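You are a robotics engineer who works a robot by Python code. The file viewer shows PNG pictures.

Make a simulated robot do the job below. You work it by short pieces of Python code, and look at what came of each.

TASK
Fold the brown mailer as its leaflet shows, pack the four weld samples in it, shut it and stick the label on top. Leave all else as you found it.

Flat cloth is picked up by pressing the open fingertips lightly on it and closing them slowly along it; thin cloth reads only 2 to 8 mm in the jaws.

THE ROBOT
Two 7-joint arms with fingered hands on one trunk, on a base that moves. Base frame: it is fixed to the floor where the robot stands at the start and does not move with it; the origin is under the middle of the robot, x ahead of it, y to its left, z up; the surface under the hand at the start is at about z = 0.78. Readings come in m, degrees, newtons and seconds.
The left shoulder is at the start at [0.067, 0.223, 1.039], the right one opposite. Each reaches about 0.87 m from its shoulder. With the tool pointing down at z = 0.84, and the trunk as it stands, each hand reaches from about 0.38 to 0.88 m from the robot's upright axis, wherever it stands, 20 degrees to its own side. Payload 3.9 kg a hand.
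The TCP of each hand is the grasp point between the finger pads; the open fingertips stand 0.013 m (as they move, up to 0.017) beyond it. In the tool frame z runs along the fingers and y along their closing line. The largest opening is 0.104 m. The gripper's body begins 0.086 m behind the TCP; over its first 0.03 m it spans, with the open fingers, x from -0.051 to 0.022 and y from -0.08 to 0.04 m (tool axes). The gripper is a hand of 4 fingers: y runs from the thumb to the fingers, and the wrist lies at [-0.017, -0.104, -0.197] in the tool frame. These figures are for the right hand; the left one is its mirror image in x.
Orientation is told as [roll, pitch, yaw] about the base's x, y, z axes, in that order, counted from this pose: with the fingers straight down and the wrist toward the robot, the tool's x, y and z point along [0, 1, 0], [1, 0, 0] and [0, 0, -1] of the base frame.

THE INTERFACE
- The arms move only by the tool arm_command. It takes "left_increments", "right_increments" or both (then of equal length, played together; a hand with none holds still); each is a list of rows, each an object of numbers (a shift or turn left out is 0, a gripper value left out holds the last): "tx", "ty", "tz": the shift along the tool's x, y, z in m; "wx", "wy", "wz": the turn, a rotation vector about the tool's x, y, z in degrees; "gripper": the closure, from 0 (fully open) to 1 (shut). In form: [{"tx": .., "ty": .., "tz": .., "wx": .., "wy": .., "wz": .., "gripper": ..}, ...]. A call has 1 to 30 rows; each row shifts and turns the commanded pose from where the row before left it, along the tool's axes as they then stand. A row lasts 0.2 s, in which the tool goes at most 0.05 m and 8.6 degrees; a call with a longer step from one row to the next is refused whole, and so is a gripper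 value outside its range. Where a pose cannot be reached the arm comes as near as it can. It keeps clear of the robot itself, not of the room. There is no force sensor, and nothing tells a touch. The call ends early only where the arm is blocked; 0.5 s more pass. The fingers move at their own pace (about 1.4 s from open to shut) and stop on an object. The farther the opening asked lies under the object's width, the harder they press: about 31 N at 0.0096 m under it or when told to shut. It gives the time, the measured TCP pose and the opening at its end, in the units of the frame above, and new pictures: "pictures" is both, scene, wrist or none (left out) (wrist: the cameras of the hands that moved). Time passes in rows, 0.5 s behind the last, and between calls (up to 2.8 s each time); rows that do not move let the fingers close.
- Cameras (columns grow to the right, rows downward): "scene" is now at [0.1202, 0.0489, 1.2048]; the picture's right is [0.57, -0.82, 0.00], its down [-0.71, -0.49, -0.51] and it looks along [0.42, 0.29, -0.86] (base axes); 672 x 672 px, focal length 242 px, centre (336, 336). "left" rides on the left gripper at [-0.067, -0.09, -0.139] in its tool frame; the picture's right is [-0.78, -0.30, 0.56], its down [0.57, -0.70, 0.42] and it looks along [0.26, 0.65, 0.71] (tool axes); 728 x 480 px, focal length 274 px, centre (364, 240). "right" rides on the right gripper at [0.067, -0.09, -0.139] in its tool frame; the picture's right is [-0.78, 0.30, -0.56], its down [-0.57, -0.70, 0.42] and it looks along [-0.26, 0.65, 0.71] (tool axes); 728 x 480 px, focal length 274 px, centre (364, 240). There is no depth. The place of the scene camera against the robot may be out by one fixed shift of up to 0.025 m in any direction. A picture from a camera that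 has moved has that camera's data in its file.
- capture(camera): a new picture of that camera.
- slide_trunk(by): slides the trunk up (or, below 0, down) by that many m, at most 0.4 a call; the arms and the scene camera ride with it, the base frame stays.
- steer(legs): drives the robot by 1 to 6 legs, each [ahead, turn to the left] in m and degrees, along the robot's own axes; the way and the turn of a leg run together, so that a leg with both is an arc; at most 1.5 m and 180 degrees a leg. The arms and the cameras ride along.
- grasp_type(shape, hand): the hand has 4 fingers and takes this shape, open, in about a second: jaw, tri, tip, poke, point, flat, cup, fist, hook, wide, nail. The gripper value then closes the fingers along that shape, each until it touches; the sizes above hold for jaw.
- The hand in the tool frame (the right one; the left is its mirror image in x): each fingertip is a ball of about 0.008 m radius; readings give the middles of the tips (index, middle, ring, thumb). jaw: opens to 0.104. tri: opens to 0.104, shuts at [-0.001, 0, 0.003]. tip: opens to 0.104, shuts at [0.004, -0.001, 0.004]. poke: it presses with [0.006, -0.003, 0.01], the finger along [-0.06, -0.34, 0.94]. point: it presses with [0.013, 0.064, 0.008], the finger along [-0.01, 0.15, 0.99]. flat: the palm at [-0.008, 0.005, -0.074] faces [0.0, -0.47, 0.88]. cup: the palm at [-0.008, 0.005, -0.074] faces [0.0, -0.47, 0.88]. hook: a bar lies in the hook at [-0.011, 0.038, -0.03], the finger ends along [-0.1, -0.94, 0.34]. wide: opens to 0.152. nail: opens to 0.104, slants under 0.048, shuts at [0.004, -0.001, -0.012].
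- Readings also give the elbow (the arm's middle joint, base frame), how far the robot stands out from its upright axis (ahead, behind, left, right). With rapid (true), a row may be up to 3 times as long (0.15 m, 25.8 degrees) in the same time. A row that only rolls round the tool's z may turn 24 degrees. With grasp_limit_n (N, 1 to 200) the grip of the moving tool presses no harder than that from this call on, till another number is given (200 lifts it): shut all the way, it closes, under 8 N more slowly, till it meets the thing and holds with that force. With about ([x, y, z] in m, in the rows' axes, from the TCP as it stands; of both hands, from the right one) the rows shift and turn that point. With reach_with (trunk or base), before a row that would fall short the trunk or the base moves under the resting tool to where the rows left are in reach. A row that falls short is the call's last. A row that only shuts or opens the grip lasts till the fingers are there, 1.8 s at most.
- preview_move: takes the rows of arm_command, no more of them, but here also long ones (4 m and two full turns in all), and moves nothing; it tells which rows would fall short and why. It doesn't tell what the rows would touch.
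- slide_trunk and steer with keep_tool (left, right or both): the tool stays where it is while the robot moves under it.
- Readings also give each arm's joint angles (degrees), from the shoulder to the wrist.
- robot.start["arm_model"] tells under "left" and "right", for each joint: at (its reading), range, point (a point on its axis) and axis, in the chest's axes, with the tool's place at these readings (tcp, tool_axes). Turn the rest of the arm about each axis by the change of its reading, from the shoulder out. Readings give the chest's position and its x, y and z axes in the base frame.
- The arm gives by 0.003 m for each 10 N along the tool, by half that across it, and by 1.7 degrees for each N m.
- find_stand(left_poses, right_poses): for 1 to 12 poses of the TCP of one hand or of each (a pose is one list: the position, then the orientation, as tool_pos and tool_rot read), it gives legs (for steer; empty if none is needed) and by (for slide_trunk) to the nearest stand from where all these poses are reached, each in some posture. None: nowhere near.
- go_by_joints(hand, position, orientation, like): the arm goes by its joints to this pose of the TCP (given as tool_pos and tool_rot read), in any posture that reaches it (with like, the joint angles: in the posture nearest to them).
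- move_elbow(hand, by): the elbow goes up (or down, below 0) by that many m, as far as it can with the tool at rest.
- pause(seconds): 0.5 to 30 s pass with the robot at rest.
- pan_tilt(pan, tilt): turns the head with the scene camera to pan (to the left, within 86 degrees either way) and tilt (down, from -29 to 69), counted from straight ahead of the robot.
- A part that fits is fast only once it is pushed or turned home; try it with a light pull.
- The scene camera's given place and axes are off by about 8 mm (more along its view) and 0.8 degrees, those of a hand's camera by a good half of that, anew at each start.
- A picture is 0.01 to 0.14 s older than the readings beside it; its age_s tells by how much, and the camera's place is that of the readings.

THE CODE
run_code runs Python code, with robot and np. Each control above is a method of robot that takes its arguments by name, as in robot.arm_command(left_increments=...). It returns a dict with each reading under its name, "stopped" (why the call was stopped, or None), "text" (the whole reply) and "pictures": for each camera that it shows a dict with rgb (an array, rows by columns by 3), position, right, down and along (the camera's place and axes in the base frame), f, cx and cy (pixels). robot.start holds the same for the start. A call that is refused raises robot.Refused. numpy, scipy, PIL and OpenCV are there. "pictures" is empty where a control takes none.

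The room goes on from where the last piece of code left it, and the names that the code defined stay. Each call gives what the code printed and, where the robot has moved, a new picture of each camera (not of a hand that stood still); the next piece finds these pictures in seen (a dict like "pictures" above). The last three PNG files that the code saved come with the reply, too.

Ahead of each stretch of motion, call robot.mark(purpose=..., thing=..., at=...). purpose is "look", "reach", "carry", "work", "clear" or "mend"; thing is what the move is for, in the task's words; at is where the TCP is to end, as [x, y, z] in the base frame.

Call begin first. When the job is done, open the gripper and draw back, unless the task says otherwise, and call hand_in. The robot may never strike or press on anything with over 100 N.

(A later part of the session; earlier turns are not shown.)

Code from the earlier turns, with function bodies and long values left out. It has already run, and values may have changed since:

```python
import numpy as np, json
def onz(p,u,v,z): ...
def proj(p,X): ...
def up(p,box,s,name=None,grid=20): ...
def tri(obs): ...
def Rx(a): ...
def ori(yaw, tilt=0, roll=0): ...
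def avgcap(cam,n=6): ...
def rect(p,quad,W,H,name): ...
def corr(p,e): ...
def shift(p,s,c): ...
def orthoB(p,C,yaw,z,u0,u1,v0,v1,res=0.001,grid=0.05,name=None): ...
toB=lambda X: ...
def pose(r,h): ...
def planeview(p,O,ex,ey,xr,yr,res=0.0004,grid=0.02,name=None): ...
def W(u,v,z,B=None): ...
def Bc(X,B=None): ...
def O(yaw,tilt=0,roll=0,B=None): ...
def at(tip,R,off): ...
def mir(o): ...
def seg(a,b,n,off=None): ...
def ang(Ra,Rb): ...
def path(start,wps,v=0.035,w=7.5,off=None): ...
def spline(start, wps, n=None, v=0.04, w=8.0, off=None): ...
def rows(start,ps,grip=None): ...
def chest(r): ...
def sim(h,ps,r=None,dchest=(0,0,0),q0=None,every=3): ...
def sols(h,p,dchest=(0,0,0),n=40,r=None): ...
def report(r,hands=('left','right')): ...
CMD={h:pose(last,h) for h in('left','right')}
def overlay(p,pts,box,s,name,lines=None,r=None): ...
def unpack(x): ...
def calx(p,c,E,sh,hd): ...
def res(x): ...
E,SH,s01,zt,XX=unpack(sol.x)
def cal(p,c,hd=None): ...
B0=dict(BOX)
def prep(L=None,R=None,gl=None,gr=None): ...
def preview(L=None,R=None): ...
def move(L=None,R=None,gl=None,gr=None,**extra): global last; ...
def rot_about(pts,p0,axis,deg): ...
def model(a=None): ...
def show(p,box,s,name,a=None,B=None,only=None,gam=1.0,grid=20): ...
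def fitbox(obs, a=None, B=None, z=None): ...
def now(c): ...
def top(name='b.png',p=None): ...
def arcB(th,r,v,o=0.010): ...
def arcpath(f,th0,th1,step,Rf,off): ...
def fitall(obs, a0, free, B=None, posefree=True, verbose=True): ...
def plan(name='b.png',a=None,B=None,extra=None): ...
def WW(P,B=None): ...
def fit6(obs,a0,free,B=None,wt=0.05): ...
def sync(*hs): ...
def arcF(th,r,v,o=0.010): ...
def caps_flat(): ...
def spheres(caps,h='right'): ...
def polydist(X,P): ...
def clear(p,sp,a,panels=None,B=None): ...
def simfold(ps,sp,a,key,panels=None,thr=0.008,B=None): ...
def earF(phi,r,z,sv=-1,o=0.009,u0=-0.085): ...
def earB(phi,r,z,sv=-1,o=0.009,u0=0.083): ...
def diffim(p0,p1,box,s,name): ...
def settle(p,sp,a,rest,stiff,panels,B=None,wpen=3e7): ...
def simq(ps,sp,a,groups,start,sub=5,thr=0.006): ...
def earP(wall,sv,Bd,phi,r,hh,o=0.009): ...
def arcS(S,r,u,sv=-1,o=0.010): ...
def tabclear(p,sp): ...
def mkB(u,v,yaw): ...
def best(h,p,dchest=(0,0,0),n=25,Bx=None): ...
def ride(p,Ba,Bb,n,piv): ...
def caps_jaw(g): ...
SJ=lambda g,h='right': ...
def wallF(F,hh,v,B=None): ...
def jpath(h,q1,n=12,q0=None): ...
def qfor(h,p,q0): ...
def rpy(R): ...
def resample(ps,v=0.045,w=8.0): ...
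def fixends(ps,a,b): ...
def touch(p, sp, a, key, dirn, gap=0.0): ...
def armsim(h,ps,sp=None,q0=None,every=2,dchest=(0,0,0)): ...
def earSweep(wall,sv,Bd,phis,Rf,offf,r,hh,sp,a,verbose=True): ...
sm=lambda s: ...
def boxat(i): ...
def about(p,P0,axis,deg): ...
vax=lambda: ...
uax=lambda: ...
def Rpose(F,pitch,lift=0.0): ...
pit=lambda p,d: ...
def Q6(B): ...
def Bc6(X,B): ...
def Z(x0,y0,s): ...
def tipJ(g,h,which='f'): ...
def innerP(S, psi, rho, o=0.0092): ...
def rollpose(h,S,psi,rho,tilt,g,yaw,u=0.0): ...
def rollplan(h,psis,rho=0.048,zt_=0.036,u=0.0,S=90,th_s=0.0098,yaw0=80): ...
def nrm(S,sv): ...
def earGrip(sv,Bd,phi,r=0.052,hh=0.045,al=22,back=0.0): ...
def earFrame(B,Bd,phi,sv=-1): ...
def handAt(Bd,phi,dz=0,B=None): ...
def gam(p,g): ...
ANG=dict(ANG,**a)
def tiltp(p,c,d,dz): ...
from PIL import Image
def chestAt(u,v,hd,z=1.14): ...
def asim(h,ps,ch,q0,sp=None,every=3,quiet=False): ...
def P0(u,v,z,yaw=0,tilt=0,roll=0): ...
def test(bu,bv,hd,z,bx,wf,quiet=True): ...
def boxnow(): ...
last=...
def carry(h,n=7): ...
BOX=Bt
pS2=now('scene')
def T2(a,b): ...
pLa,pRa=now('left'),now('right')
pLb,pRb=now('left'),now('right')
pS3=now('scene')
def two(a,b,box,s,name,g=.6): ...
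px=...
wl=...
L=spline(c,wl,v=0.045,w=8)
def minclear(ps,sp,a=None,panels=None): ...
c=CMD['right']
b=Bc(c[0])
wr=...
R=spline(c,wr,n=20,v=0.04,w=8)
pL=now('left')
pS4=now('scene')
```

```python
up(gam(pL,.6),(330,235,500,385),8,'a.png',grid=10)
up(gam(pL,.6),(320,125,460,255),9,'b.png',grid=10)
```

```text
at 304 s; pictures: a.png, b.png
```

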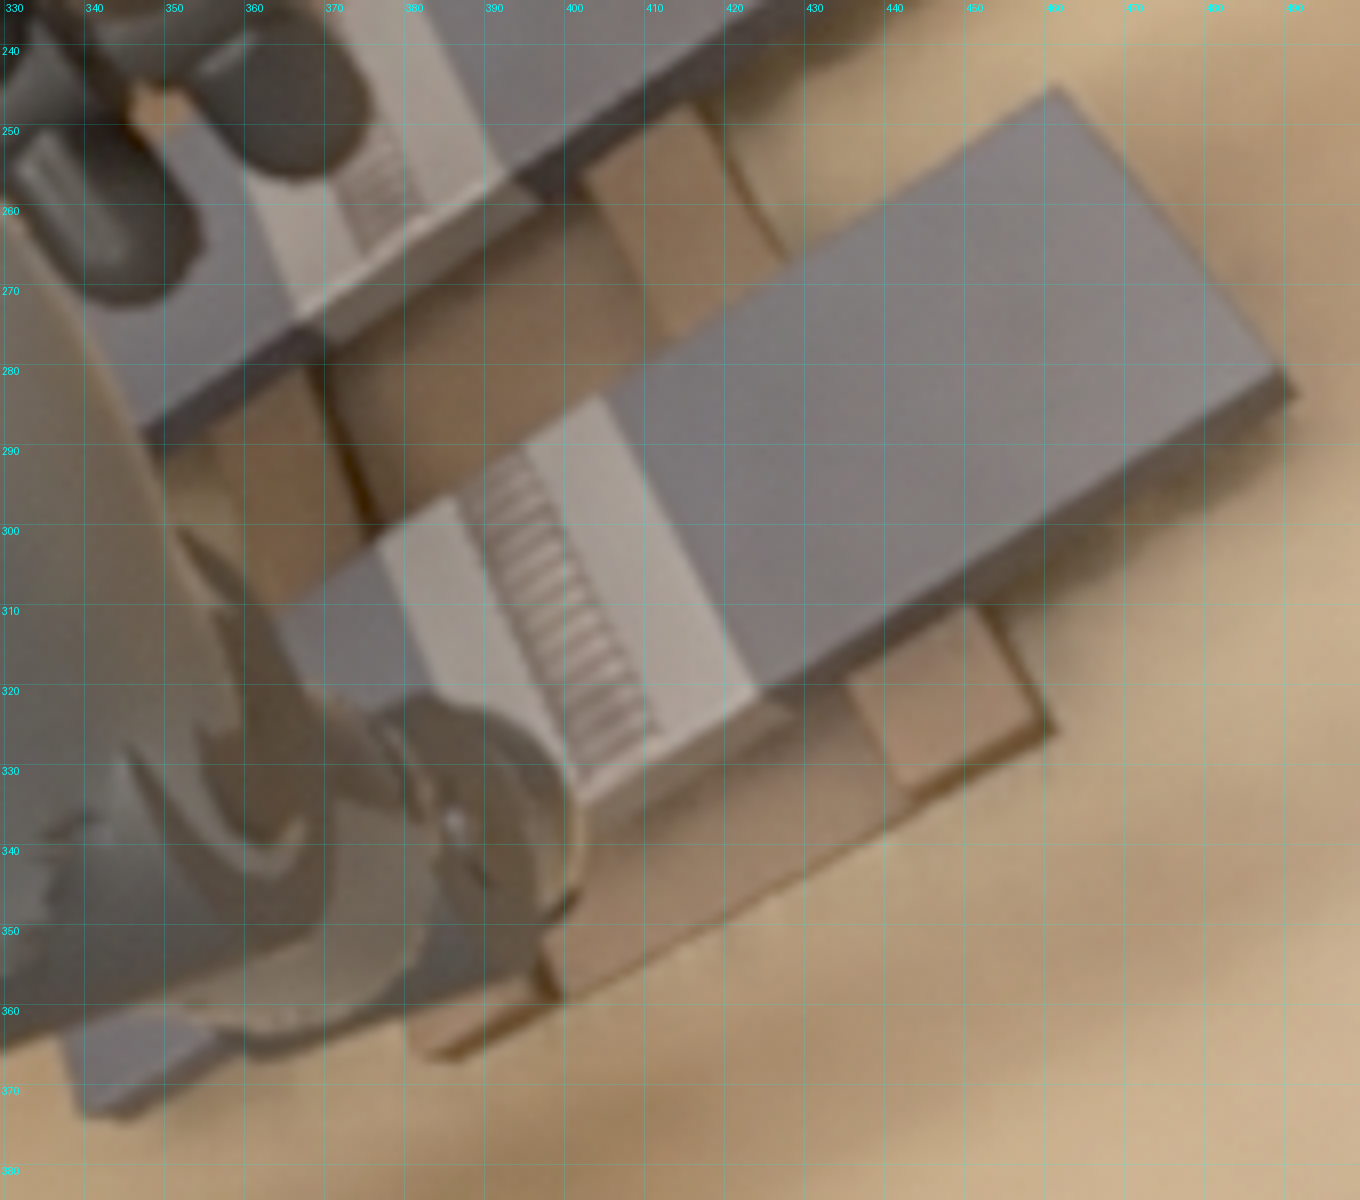

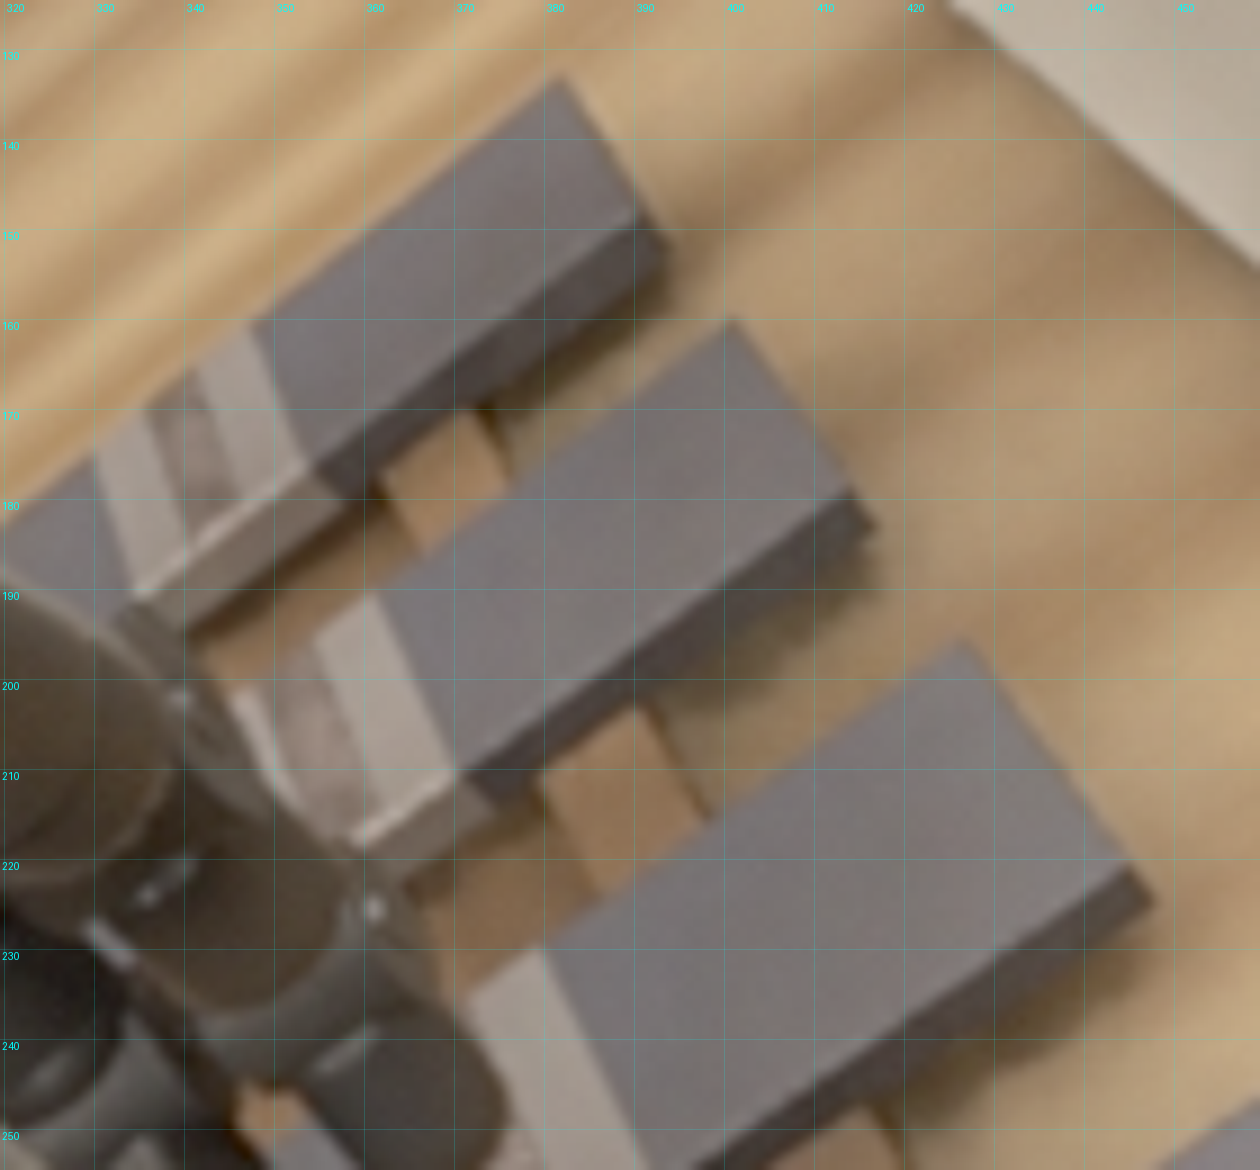

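```python
from scipy.optimize import minimize_scalar
def vert(p,bot,top,z0):
    X=onz(p,*bot,zt+z0); r=minimize_scalar(lambda h:np.linalg.norm(proj(p,X+[0,0,h])-top),bounds=(0,0.12),method='bounded'); return np.round(Bc(X,B0),4),round(r.x,4),round(r.fun,2)
print('rail R',vert(pL,(461.7,326.2),(458.3,322.8),-0.002))
print('rail L',vert(pL,(386,367),(382,365.3),-0.002), vert(pL,(399.5,359),(395,356.5),-0.002))
for zr in (0.004,0.008,0.012):
    print('zr',zr)
    print(' rail top',[np.round(Bc(onz(pL,*q,zt+zr),B0),4)[:2] for q in [(458.3,322.8),(442.5,332.5),(395,356.5),(382,365.3),(389,203),(380,210),(371.5,170),(362,177)]])
    for n,b_,t_ in [('s1',(492,284),(489.3,280.3)),('s1m',(429,324),(424.5,321)),('s2',(448,224.7),(444.7,220.5)),('s2m',(397.3,260),(393,256.3)),('s3',(417,183),(413.7,178.5)),('s3m',(374.5,214.5),(370,210.7)),('s4',(394.5,152),(390.5,147.3)),('s4m',(358,181),(353.7,176.3))]:
        print(' ',n,vert(pL,b_,t_,zr))
print('tri')
for n,a,b in [('s1 fr',(461.5,245.3),(166.5,360.7)),('s1 nr',(489.3,280.3),(161.3,372.2)),('s1 nl',(339.3,373.5),(104.3,375.3)),('s2 nr',(444.7,220.5),(171.5,351.5)),('s2 fr',(426.5,195.5),(176.5,341.3)),('leafBL',(524.5,209),(190,360.5))]:
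    X,r=tri([(pL,*a),(pS2,*b)]); print(n,np.round(Bc(X,B0),4),r)
```

```text
rail R (array([ 0.0263,  0.8536, -0.002 ]), np.float64(0.0099), np.float64(1.02))
rail L (array([ 0.0319,  0.9295, -0.002 ]), np.float64(0.0071), np.float64(0.94)) (array([ 0.0313,  0.9146, -0.002 ]), np.float64(0.0087), np.float64(1.36))
zr 0.004
 rail top [array([0.028 , 0.8535]), array([0.0283, 0.8685]), array([0.0331, 0.915 ]), array([0.0329, 0.9296]), array([0.1831, 0.8451]), array([0.1837, 0.8584]), array([0.2527, 0.8395]), array([0.255 , 0.8552])]
  s1 (array([0.0387, 0.8145, 0.004 ]), np.float64(0.009), np.float64(0.06))
  s1m (array([0.0401, 0.8747, 0.004 ]), np.float64(0.0098), np.float64(0.58))
  s2 (array([0.1088, 0.8106, 0.004 ]), np.float64(0.0086), np.float64(0.13))
  s2m (array([0.1118, 0.8706, 0.004 ]), np.float64(0.0093), np.float64(0.28))
  s3 (array([0.1791, 0.8067, 0.004 ]), np.float64(0.0086), np.float64(0.05))
  s3m (array([0.1838, 0.8668, 0.004 ]), np.float64(0.0094), np.float64(0.23))
  s4 (array([0.249 , 0.8023, 0.004 ]), np.float64(0.0096), np.float64(0.4))
  s4m (array([0.2542, 0.8627, 0.004 ]), np.float64(0.0103), np.float64(0.3))
zr 0.008
 rail top [array([0.0266, 0.8528]), array([0.027 , 0.8676]), array([0.0316, 0.9133]), array([0.0314, 0.9276]), array([0.179 , 0.8446]), array([0.1796, 0.8577]), array([0.2473, 0.8391]), array([0.2496, 0.8546])]
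  s1 (array([0.0372, 0.8145, 0.008 ]), np.float64(0.0089), np.float64(0.06))
  s1m (array([0.0385, 0.8738, 0.008 ]), np.float64(0.0097), np.float64(0.58))
  s2 (array([0.106 , 0.8107, 0.008 ]), np.float64(0.0084), np.float64(0.13))
  s2m (array([0.109 , 0.8697, 0.008 ]), np.float64(0.0091), np.float64(0.28))
  s3 (array([0.1751, 0.8069, 0.008 ]), np.float64(0.0084), np.float64(0.05))
  s3m (array([0.1797, 0.866 , 0.008 ]), np.float64(0.0092), np.float64(0.23))
  s4 (array([0.2437, 0.8026, 0.008 ]), np.float64(0.0094), np.float64(0.4))
  s4m (array([0.2488, 0.8619, 0.008 ]), np.float64(0.0101), np.float64(0.3))
zr 0.012
 rail top [array([0.0253, 0.8522]), array([0.0256, 0.8667]), array([0.0302, 0.9116]), array([0.03  , 0.9256]), array([0.1749, 0.8441]), array([0.1754, 0.857 ]), array([0.2419, 0.8387]), array([0.2442, 0.8539])]
  s1 (array([0.0357, 0.8146, 0.012 ]), np.float64(0.0087), np.float64(0.06))
  s1m (array([0.0369, 0.8728, 0.012 ]), np.float64(0.0095), np.float64(0.58))
  s2 (array([0.1032, 0.8109, 0.012 ]), np.float64(0.0083), np.float64(0.13))
  s2m (array([0.1061, 0.8688, 0.012 ]), np.float64(0.0089), np.float64(0.28))
  s3 (array([0.171 , 0.8071, 0.012 ]), np.float64(0.0083), np.float64(0.05))
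  s3m (array([0.1755, 0.8651, 0.012 ]), np.float64(0.0091), np.float64(0.23))
  s4 (array([0.2384, 0.8029, 0.012 ]), np.float64(0.0092), np.float64(0.4))
  s4m (array([0.2434, 0.8612, 0.012 ]), np.float64(0.0099), np.float64(0.3))
tri
s1 fr [0.0778 0.8133 0.0136] [array([-0.5, -0.9]), array([-0.1,  0.3])]
s1 nr [0.0397 0.814  0.0145] [array([-0.7, -1.9]), array([-0.2,  0.5])]
s1 nl [0.0463 0.9659 0.0136] [array([ 0.8, -3.4]), array([-1.2,  0.8])]
s2 nr [0.1098 0.8106 0.0126] [array([-0.5, -0.7]), array([-0. ,  0.3])]
s2 fr [0.1476 0.8083 0.0128] [array([-0.1, -0.1]), array([0. , 0.1])]
leafBL [0.0781 0.7552 0.0028] [array([-1.2, -2. ]), array([-0.1,  0.7])]
at 304 s; pictures: none, as the robot has not moved
```

```python
zs=0.0155
f=lambda q:Bc(onz(pL,*q,zt+zs),B0)[:2]
S={}
for n,fr,nr,m in [('1',(461.5,245.3),(489.3,280.3),(424.5,321)),('2',(426.5,195.5),(444.7,220.5),(393,256.3)),('3',(401,159.7),(413.7,178.5),(370,210.7)),('4',(382,132.8),(390.5,147.3),(353.7,176.3))]:
    a,b,m=f(fr),f(nr),f(m); e=(m-b)/np.linalg.norm(m-b); print(n,np.round([a,b,m],4).tolist(),'w',round(np.linalg.norm(a-b),4),'yaw',round(np.degrees(np.arctan2(-e[0],e[1])),1),'centre',np.round((a+b)/2+0.075*e,4)); S[n]=(a+b)/2+0.075*e
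print('s1 nl',f((339.3,373.5)),'weld',f((391,294)),f((407.5,330)))
a=dict(ANG)
for tilt in (-6,0,6,12):
    for u in (-.03,-.02,-.01,0,.01,.02,.03,.04):
        d=clear((W(u,0,0.014),O(0,tilt)),SJ(.55,'left'),a,['F','B','lid']); print((tilt,u),{k:(int(v[0]*1000),str(v[1])) for k,v in d.items()})
```

```text
1 [[0.0757, 0.8136], [0.0378, 0.8145], [0.0396, 0.8739]] w 0.038 yaw -1.8 centre [0.0591 0.889 ]
2 [[0.145, 0.8084], [0.1067, 0.8108], [0.1102, 0.8698]] w 0.0383 yaw -3.4 centre [0.1303 0.8845]
3 [[0.2144, 0.8036], [0.176, 0.8068], [0.1815, 0.8666]] w 0.0385 yaw -5.2 centre [0.202  0.8799]
4 [[0.2833, 0.7986], [0.2464, 0.803], [0.2526, 0.8621]] w 0.0372 yaw -6.0 centre [0.2727 0.8754]
s1 nl [0.04330587 0.96648144] weld [0.07774943 0.88909766] [0.04132712 0.8903262 ]
(-6, -0.03) {'F': (5, 'th2'), 'B': (54, 'ring2'), 'lid': (68, 'mid1')}
(-6, -0.02) {'F': (15, 'th2'), 'B': (44, 'ring2'), 'lid': (59, 'mid1')}
(-6, -0.01) {'F': (25, 'th2'), 'B': (35, 'ring2'), 'lid': (49, 'mid1')}
(-6, 0) {'F': (35, 'th2'), 'B': (25, 'ring2'), 'lid': (40, 'mid1')}
(-6, 0.01) {'F': (45, 'th2'), 'B': (15, 'ring2'), 'lid': (31, 'palm')}
(-6, 0.02) {'F': (55, 'th2'), 'B': (5, 'idx2'), 'lid': (21, 'palm')}
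(-6, 0.03) {'F': (65, 'th2'), 'B': (-4, 'ring2'), 'lid': (11, 'palm')}
(-6, 0.04) {'F': (75, 'th2'), 'B': (-9, 'ring1'), 'lid': (2, 'palm')}
(0, -0.03) {'F': (-1, 'th2'), 'B': (58, 'idx2'), 'lid': (69, 'idx2')}
(0, -0.02) {'F': (8, 'th2'), 'B': (48, 'idx2'), 'lid': (61, 'mid1')}
(0, -0.01) {'F': (18, 'th2'), 'B': (38, 'idx2'), 'lid': (52, 'mid1')}
(0, 0) {'F': (28, 'th2'), 'B': (28, 'idx2'), 'lid': (43, 'mid1')}
(0, 0.01) {'F': (38, 'th2'), 'B': (18, 'idx2'), 'lid': (34, 'mid1')}
(0, 0.02) {'F': (48, 'th2'), 'B': (8, 'idx2'), 'lid': (25, 'mid1')}
(0, 0.03) {'F': (58, 'cam'), 'B': (-1, 'idx2'), 'lid': (17, 'mid1')}
(0, 0.04) {'F': (62, 'cam'), 'B': (-9, 'mid2'), 'lid': (7, 'palm')}
(6, -0.03) {'F': (-8, 'thenar'), 'B': (61, 'ring2'), 'lid': (70, 'ring2')}
(6, -0.02) {'F': (1, 'thenar'), 'B': (51, 'ring2'), 'lid': (61, 'ring2')}
(6, -0.01) {'F': (11, 'thenar'), 'B': (41, 'mid2'), 'lid': (53, 'mid2')}
(6, 0) {'F': (21, 'thenar'), 'B': (31, 'mid2'), 'lid': (45, 'mid2')}
(6, 0.01) {'F': (31, 'thenar'), 'B': (21, 'mid2'), 'lid': (36, 'mid1')}
(6, 0.02) {'F': (39, 'palm'), 'B': (11, 'ring2'), 'lid': (28, 'mid1')}
(6, 0.03) {'F': (44, 'cam'), 'B': (1, 'idx2'), 'lid': (20, 'mid1')}
(6, 0.04) {'F': (47, 'cam'), 'B': (-8, 'ring2'), 'lid': (11, 'mid1')}
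(12, -0.03) {'F': (-15, 'thenar'), 'B': (65, 'ring2'), 'lid': (72, 'ring2')}
(12, -0.02) {'F': (-6, 'thenar'), 'B': (55, 'ring2'), 'lid': (63, 'ring2')}
(12, -0.01) {'F': (3, 'thenar'), 'B': (45, 'ring2'), 'lid': (54, 'idx2')}
(12, 0) {'F': (12, 'thenar'), 'B': (35, 'ring2'), 'lid': (45, 'ring2')}
(12, 0.01) {'F': (20, 'palm'), 'B': (25, 'ring2'), 'lid': (37, 'ring2')}
(12, 0.02) {'F': (26, 'palm'), 'B': (15, 'ring2'), 'lid': (30, 'mid1')}
(12, 0.03) {'F': (31, 'flange'), 'B': (5, 'ring2'), 'lid': (22, 'mid1')}
(12, 0.04) {'F': (32, 'cam'), 'B': (-4, 'idx2'), 'lid': (14, 'mid1')}
at 304 s; pictures: none, as the robot has not moved
```

```python
SY={'1':-1.8,'2':-3.4,'3':-4.8,'4':-5.5}
def gp(n,z): return P0(S[n][0],S[n][1]-0.0005,z,SY[n],2,2)
L=path(CMD['left'],[gp('1',0.05),gp('1',0.028),gp('1',0.0145)],v=0.04)
robot.mark(purpose="reach",thing="weld sample 1",at=[float(x) for x in L[-1][0]])
move(L,None,gl=.52)
def tipsB(h,B=None):
    p,Rm=pose(last,h); return np.round(Bc(p+np.array(last[h+'_fingertips'])@Rm.T,B)*1000,1).tolist()
print(tipsB('left',B0))
pL1=now('left'); up(gam(pL1,.6),(280,150,560,400),4.5,'a.png',grid=20)
```

```text
t 305.5 stopped None
  >> left joints allow a turn about the tool's z of: [170.0, -210.0]
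left err mm [-1.7  0.1  1.6] deg 0.5 w 0.0492 q [-18.  24.  49. 101.  42. -68. -21.]
   tips(box mm) [[-289, 760, 14], [-300, 779, 14], [-307, 798, 18], [-354, 740, 13]] tool [[-9.6, 33.2, 3.6], [11.9, 31.3, 3.5], [32.1, 33.3, 0.9], [-0.3, -33.8, 1.6]]
right err mm [-0.6 -0.6 -1.7] deg 0.4 w 0.0309 q [ 19.  35.  16.  76. 105. -61.  16.]
   tips(box mm) [[94, -250, 202], [93, -251, 181], [93, -256, 161], [45, -244, 193]] tool [[9.4, 24.8, 3.4], [-11.6, 23.7, 4.4], [-32.2, 24.4, 0.8], [0.3, -24.7, 2.9]]
[[90.6, 878.9, 13.6], [89.4, 900.4, 14.4], [91.9, 920.4, 17.9], [23.9, 890.2, 13.0]]
at 305 s; pictures: scene, left, a.png
```

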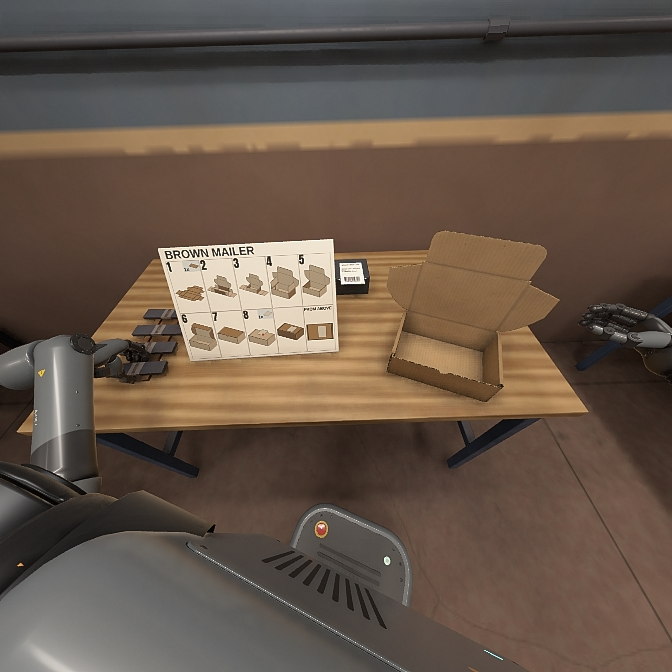

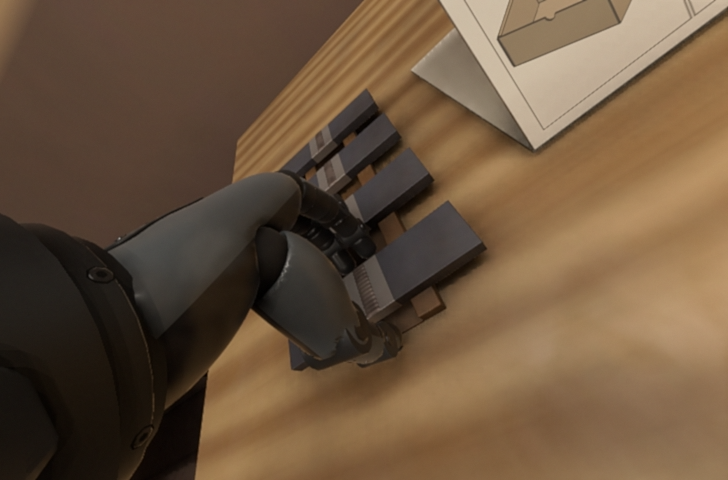

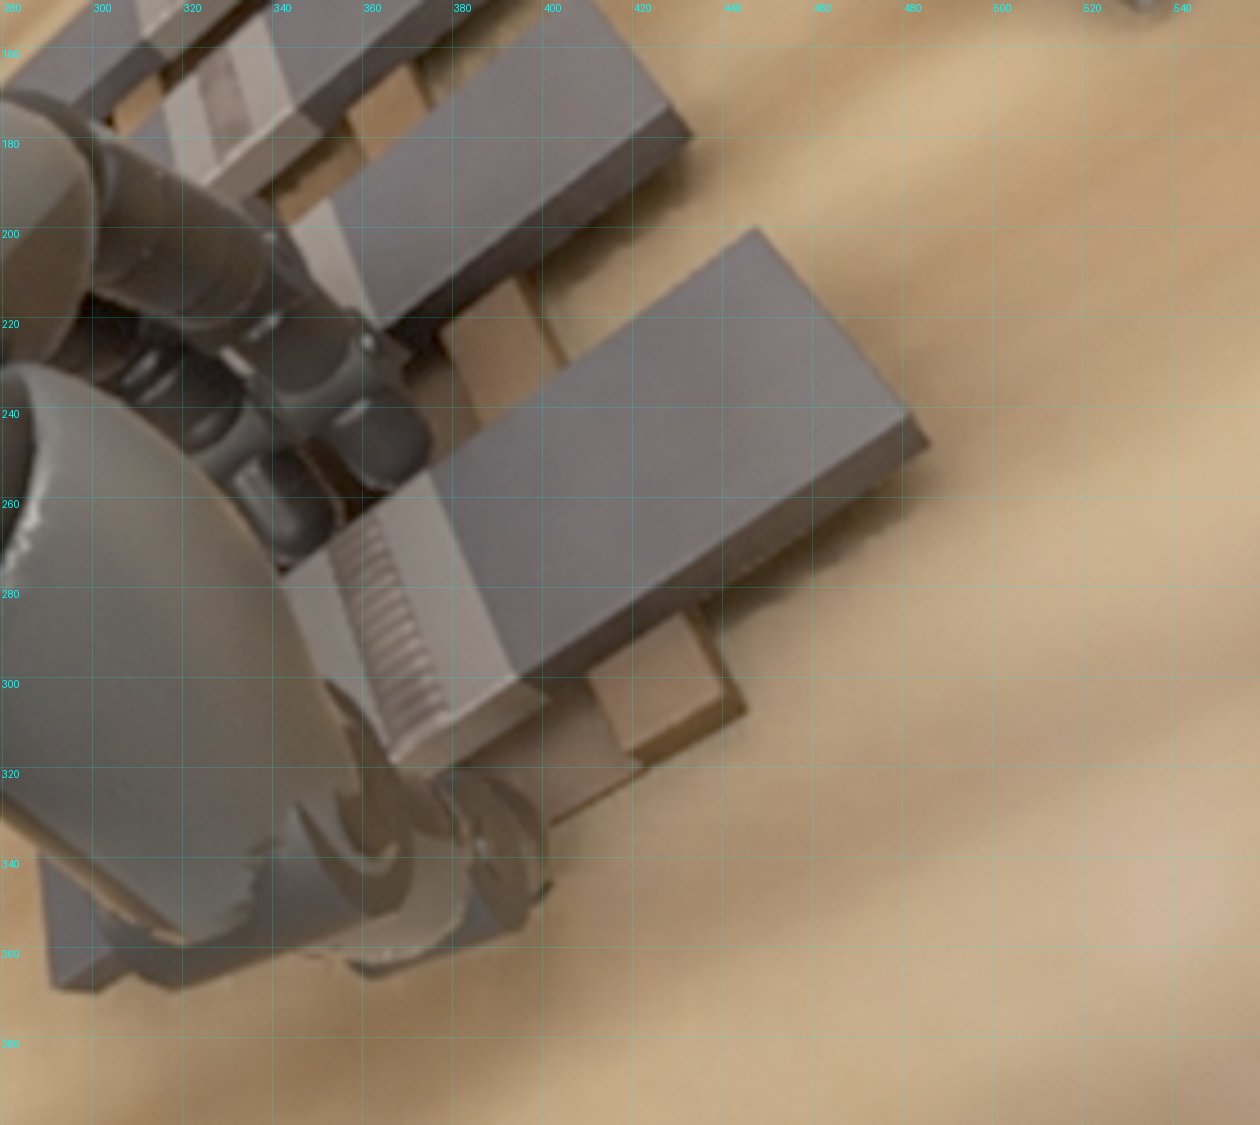

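```python
for n,a,b in [('s1 fr',(461.5,245.3),(447.3,200)),('s1 nr',(489.3,280.3),(481,241)),('s1 nr bot',(492,284),(486.3,248.5)),('s1 nl',(339.3,373.5),(291,368.5)),('rail top',(458.3,322.8),(440.5,302.3)),('rail bot',(461.7,326.2),(445.7,307.5)),('s2 nr',(444.7,220.5),(428,172.3)),('m',(424.5,321),(394.5,300))]:
    X,r=tri([(pL,*a),(pL1,*b)]); print(n,np.round(Bc(X,B0),4),r)
for z in (0.014,0.018): print(z,[np.round(Bc(onz(pL1,*q,zt+z),B0),4) for q in [(447.3,200),(481,241),(291,368.5)]])
print(vert(pL1,(445.7,307.5),(440.5,302.3),-0.002),vert(pL1,(486.3,248.5),(481,241),0.008))
```

```text
s1 fr [0.0761 0.813  0.0148] [array([ 0.6, -0.4]), array([-0.7,  0.5])]
s1 nr [0.0369 0.8141 0.0174] [array([ 0.6, -0.3]), array([-0.8,  0.5])]
s1 nr bot [0.0379 0.8141 0.0062] [array([ 0.5, -0.3]), array([-0.7,  0.4])]
s1 nl [0.045  0.9686 0.0123] [array([ 0. , -0.4]), array([-0.1,  0.5])]
rail top [ 0.03    0.8537 -0.0013] [array([ 0.4, -0.7]), array([-0.5,  0.9])]
rail bot [ 0.0282  0.8538 -0.007 ] [array([ 0.3, -0.6]), array([-0.5,  0.8])]
s2 nr [0.1067 0.8103 0.0155] [array([ 0.4, -0.3]), array([-0.6,  0.4])]
m [0.0413 0.8744 0.0122] [array([ 0.2, -0.5]), array([-0.3,  0.7])]
0.014 [array([0.0767, 0.8124, 0.014 ]), array([0.0389, 0.8135, 0.014 ]), array([0.0441, 0.9666, 0.014 ])]
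0.018 [array([0.0733, 0.8126, 0.018 ]), array([0.0366, 0.8136, 0.018 ]), array([0.0416, 0.9623, 0.018 ])]
(array([ 0.0262,  0.8522, -0.002 ]), np.float64(0.0085), np.float64(1.59)) (array([0.0368, 0.8138, 0.008 ]), np.float64(0.0096), np.float64(0.29))
at 305 s; pictures: none, as the robot has not moved
```

```python
robot.mark(purpose="reach",thing="weld sample 1",at=[float(x) for x in gp('1',0.0125)[0]])
g=gp('1',0.0125)
move([g,g],None,gl=[.56,1.0],grasp_limit_n=25)
print(tipsB('left',B0), last['left_gripper_width'])
pL2=now('left'); up(gam(pL2,.6),(280,150,560,400),4,'a.png',grid=20)
```

```text
t 306.6 stopped None
  >> left joints allow a turn about the tool's z of: [170.0, -210.0]
left err mm [-2.   0.2  3.6] deg 0.6 w 0.0375 q [-18.  24.  49. 101.  42. -68. -21.]
   tips(box mm) [[-297, 757, 14], [-304, 776, 15], [-313, 795, 19], [-346, 745, 14]] tool [[-9.2, 25.1, 3.2], [11.2, 26.5, 2.7], [32.1, 26.5, -0.1], [0.8, -24.0, 1.2]]
right err mm [-0.6 -0.8 -1.9] deg 0.4 w 0.0309 q [ 19.  35.  16.  76. 105. -61.  16.]
   tips(box mm) [[95, -250, 202], [93, -251, 181], [93, -256, 161], [45, -244, 193]] tool [[9.4, 24.8, 3.4], [-11.6, 23.7, 4.4], [-32.2, 24.4, 0.8], [0.3, -24.7, 2.9]]
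[[82.3, 879.7, 13.5], [84.3, 900.0, 15.0], [84.8, 920.8, 18.7], [33.5, 891.2, 14.0]] 0.0375
at 307 s; pictures: scene, left, a.png
```

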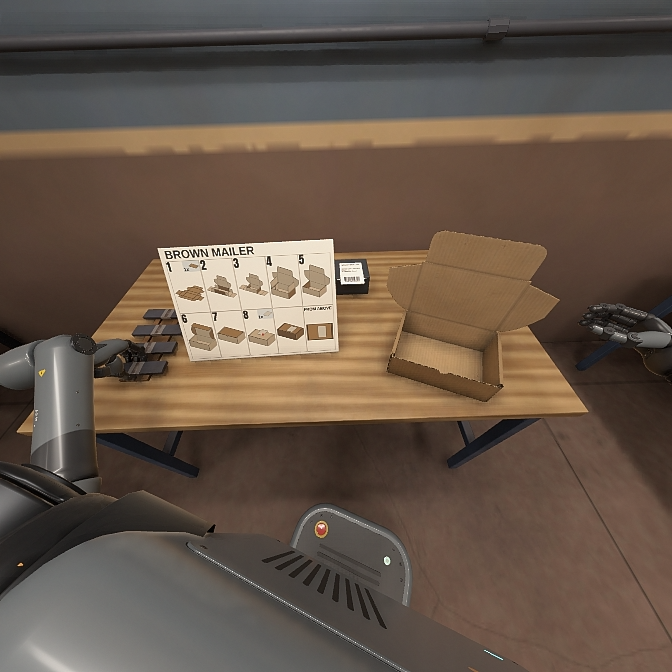

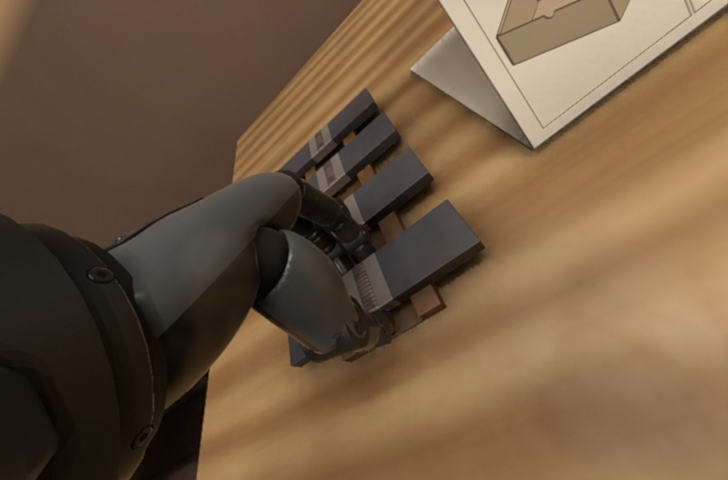

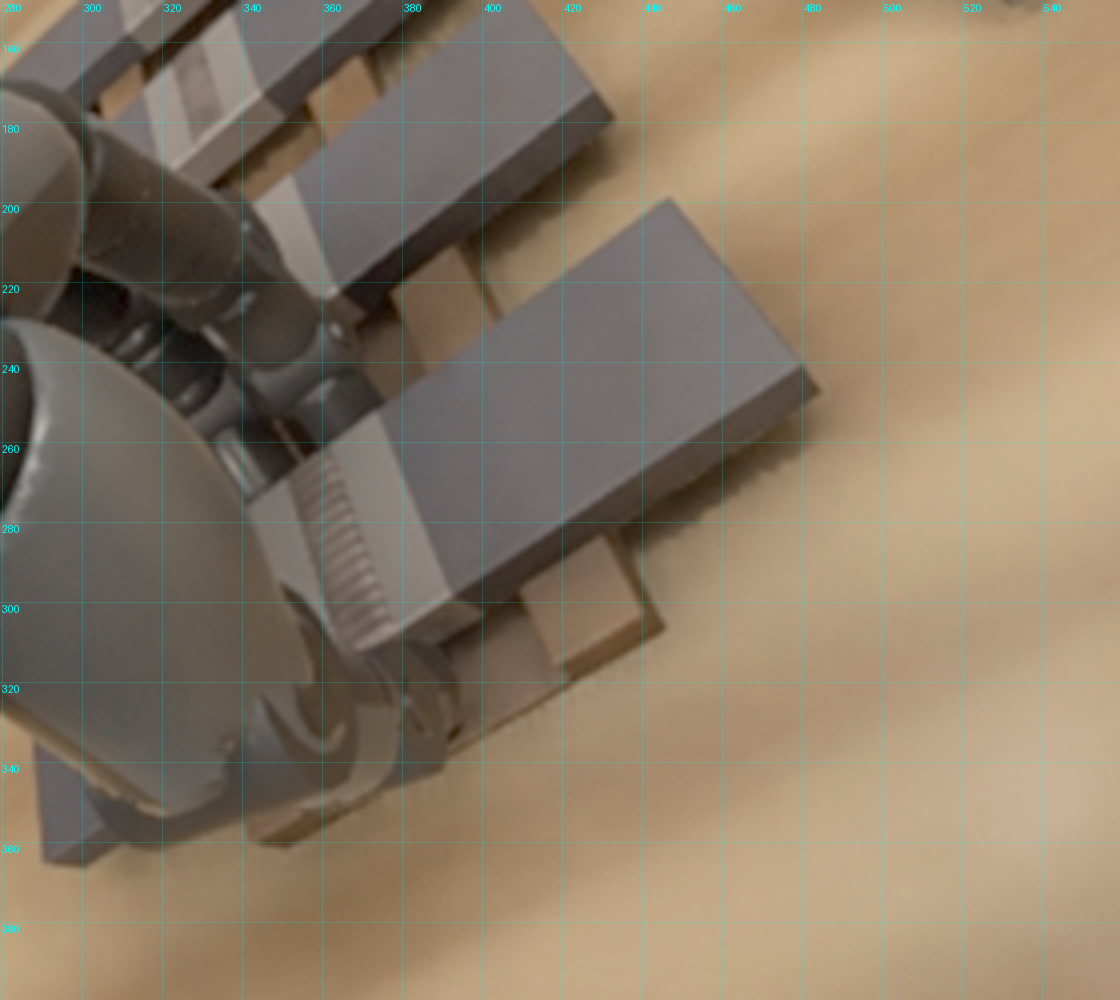

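```python
robot.mark(purpose="carry",thing="weld sample 1",at=[float(x) for x in W(0,0,0.018)])
L=[gp('1',z) for z in (0.017,0.026,0.042,0.07)]
move(L,None)
print(tipsB('left',B0), last['left_gripper_width'])
pL3=now('left'); two(pL2,pL3,(280,170,520,390),3.3,'a.png')
```

```text
t 308.0 stopped None
  >> left joints allow a turn about the tool's z of: [170.0, -220.0]
left err mm [-1.3  1.2 -2.1] deg 0.1 w 0.0329 q [-19.  27.  52. 106.  44. -75. -17.]
   tips(box mm) [[-297, 758, 64], [-305, 777, 67], [-314, 796, 70], [-344, 746, 64]] tool [[-9.2, 23.8, 4.6], [11.5, 24.9, 2.6], [32.6, 25.4, -0.5], [0.1, -23.8, 3.3]]
right err mm [ 0.5  0.3 -1.7] deg 0.2 w 0.0309 q [ 19.  35.  16.  76. 105. -61.  16.]
   tips(box mm) [[96, -249, 202], [94, -250, 181], [94, -255, 161], [46, -243, 193]] tool [[9.4, 24.8, 3.4], [-11.6, 23.7, 4.4], [-32.2, 24.4, 0.8], [0.3, -24.7, 2.9]]
[[82.1, 880.4, 63.8], [83.8, 900.9, 66.5], [84.8, 921.9, 70.3], [34.8, 891.1, 63.8]] 0.0329
at 308 s; pictures: scene, left, a.png
```

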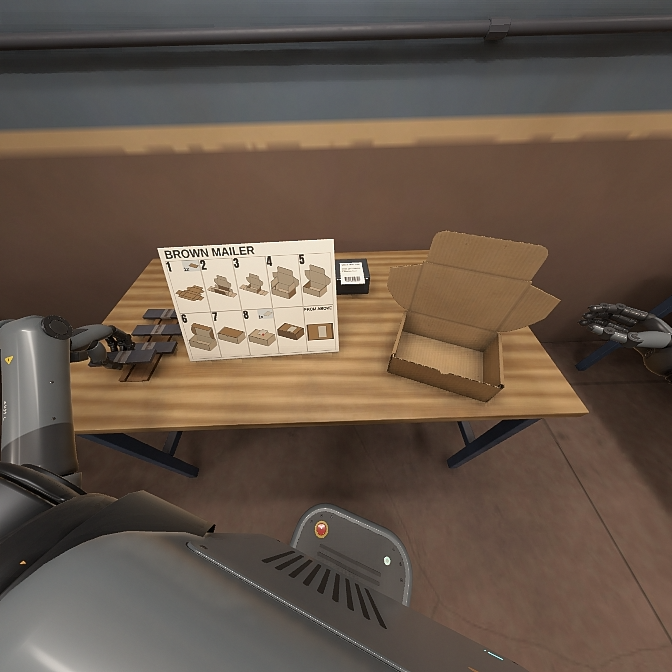

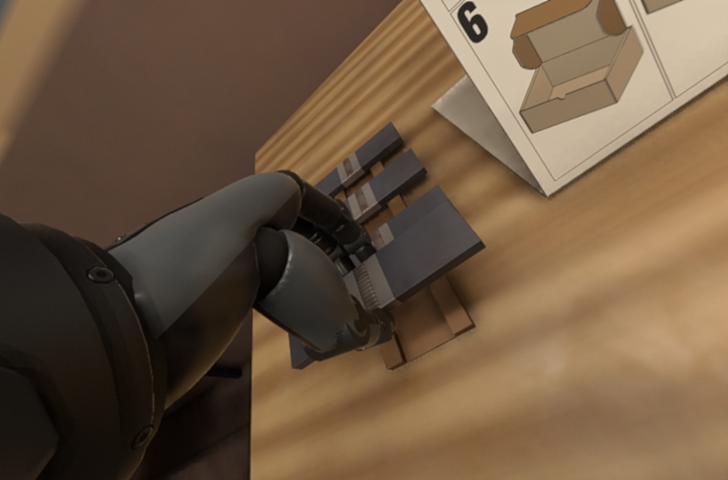

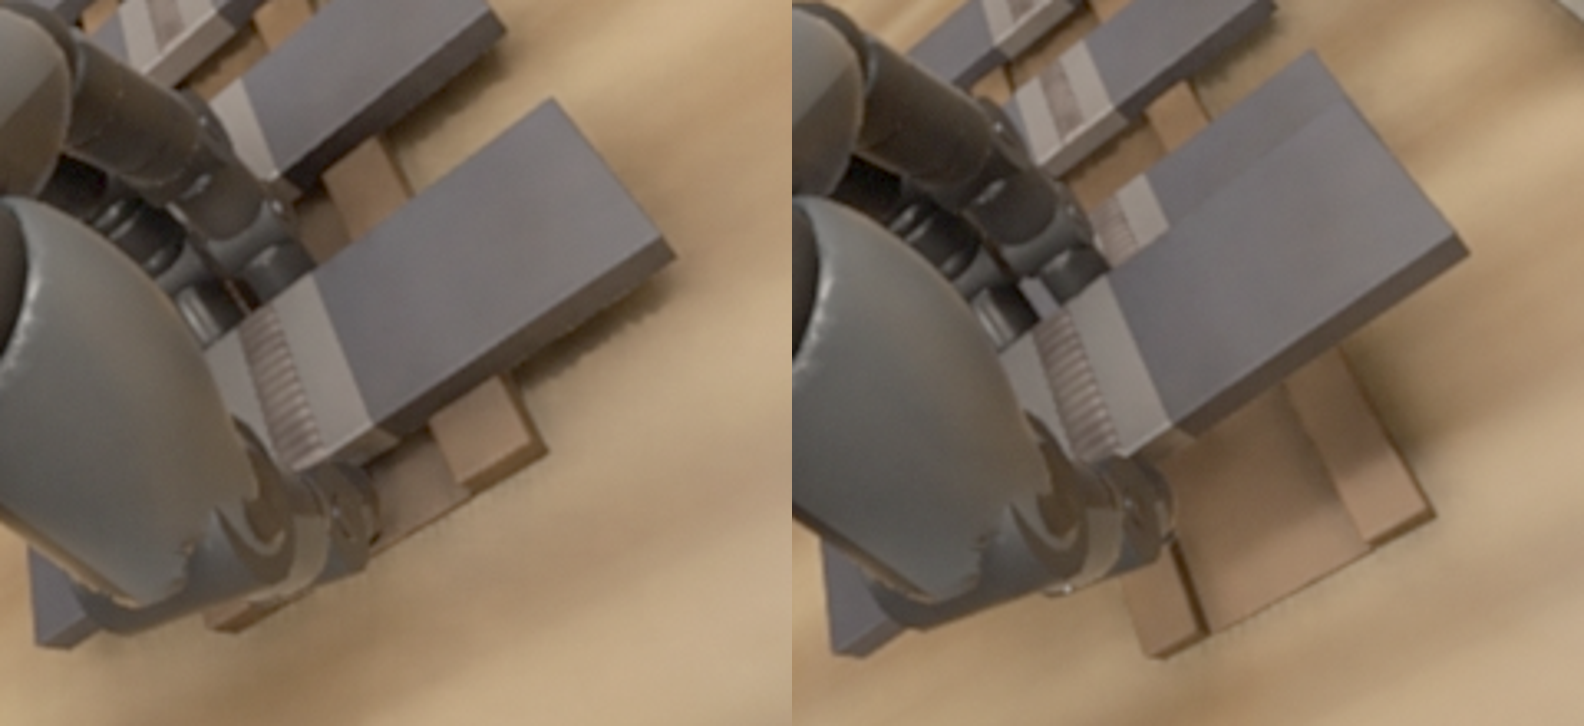

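```python
def withplate(sp):
    P=np.array([[x,y,.005] for x in np.linspace(-.07,.07,15) for y in(-.014,.014)])
    return np.vstack([sp[0],P]),np.r_[sp[1],np.full(len(P),.007)],np.r_[sp[2],['plate']*len(P)]
SPp=withplate(SJ(.68,'left'))
def bp(z,u=0.002,v=0.0): return (W(u,v,z),O(0,2,2))
mid=[P0(0.068,0.79,0.165,-10,1,1),P0(0.075,0.57,0.205,-22,1,1),P0(0.04,0.31,0.185,-27,1,1)]
L=spline(CMD['left'],mid+[(W(-0.003,0.035,0.145),O(0,2,2)),bp(0.10),bp(0.05)],v=0.045)
armsim('left',L,SPp,every=3); print(minclear(L[-10:],SPp)); preview(L,None)
```

```text
left 0 [-19, 29, 52, 112, 45, -80, -14] err 0.0 margin 32 wrist [-0.05  0.88  0.3 ] leaf 52
left 3 [-15, 33, 46, 125, 47, -92, -4] err 0.0 margin 19 wrist [-0.03  0.79  0.37] leaf 49
left 6 [-9, 35, 31, 135, 42, -96, 8] err 0.0 margin 9 wrist [-0.02  0.68  0.4 ] leaf 47
left 9 [0, 36, 10, 139, 32, -99, 22] err 0.0 margin 5 wrist [-0.03  0.56  0.4 ] leaf 50
left 12 [13, 33, -14, 135, 20, -101, 35] err 0.0 margin 9 wrist [-0.04  0.43  0.39] leaf 56
left 15 [28, 24, -32, 121, 10, -101, 44] err 0.0 margin 14 wrist [-0.06  0.31  0.37] leaf 67
left 18 [40, 11, -44, 99, 5, -95, 53] err 0.0 margin 20 wrist [-0.07  0.18  0.35] leaf 164
left 21 [40, 5, -53, 82, 0, -81, 61] err 0.0 margin 28 wrist [-0.09  0.13  0.24] leaf 201
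[('SL', 135, 'plate'), ('SL', 106, 'plate'), ('SL', 86, 'plate'), ('IL', 80, 'plate'), ('IL', 75, 'plate'), ('lid', 60, 'idx2'), ('lid', 47, 'idx2'), ('lid', 38, 'idx2'), ('lid', 34, 'idx2'), ('B', 31, 'idx2')]
rows 22 every row is in reach
left fingertips at the last pose, as now bent (base frame): [[0.349, 0.25, 0.827], [0.353, 0.27, 0.829], [0.357, 0.29, 0.833], [0.303, 0.268, 0.827]]
at 308 s; pictures: scene
```

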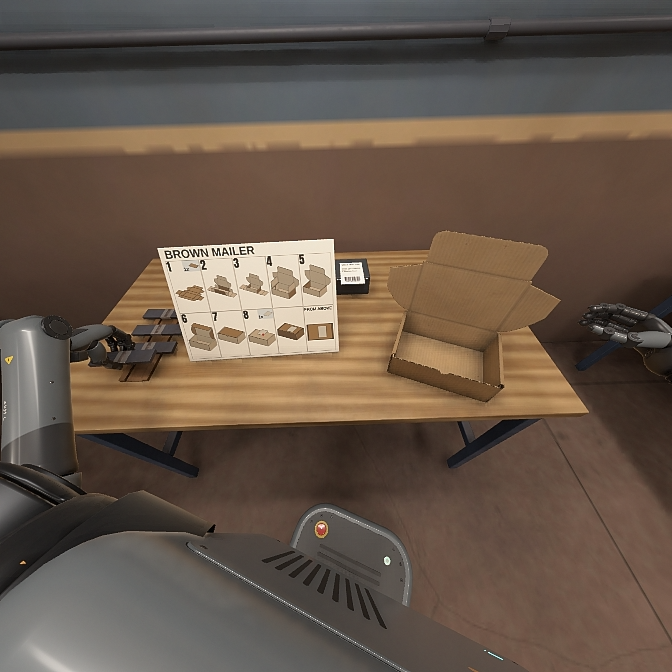

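```python
mid=[P0(0.072,0.79,0.168,-10,1,1),P0(0.087,0.57,0.212,-22,1,1),P0(0.045,0.31,0.188,-27,1,1)]
L=spline(CMD['left'],mid+[(W(-0.003,0.035,0.145),O(0,2,2)),bp(0.10),bp(0.05)],v=0.045)+[bp(0.028),bp(0.019),bp(0.016)]
robot.mark(purpose="carry",thing="weld sample 1",at=[float(x) for x in L[-1][0]])
move(L,None)
pL4=now('left'); show(pL4,(150,60,650,460),2.6,'a.png',ANG,BOX,gam=.7,grid=0)
```

```text
t 314.2 stopped None
  >> left joints allow a turn about the tool's z of: [120.0, -50.0]
left err mm [-1.2  0.2  0.9] deg 0.1 w 0.031 q [ 45.  12. -64.  80.   8. -76.  72.]
   tips(box mm) [[25, -9, 13], [26, 12, 16], [26, 33, 18], [-23, 1, 15]] tool [[-9.2, 23.8, 4.6], [11.5, 24.9, 2.6], [32.7, 25.4, 1.1], [0.3, -23.6, 1.4]]
right err mm [ 0.5 -0.7 -2.3] deg 0.3 w 0.0309 q [ 19.  36.  15.  76. 106. -61.  16.]
   tips(box mm) [[96, -250, 202], [94, -251, 181], [94, -256, 161], [46, -244, 193]] tool [[9.4, 24.8, 3.4], [-11.6, 23.7, 4.4], [-32.2, 24.4, 0.8], [0.3, -24.7, 2.9]]
at 314 s; pictures: scene, left, a.png
```

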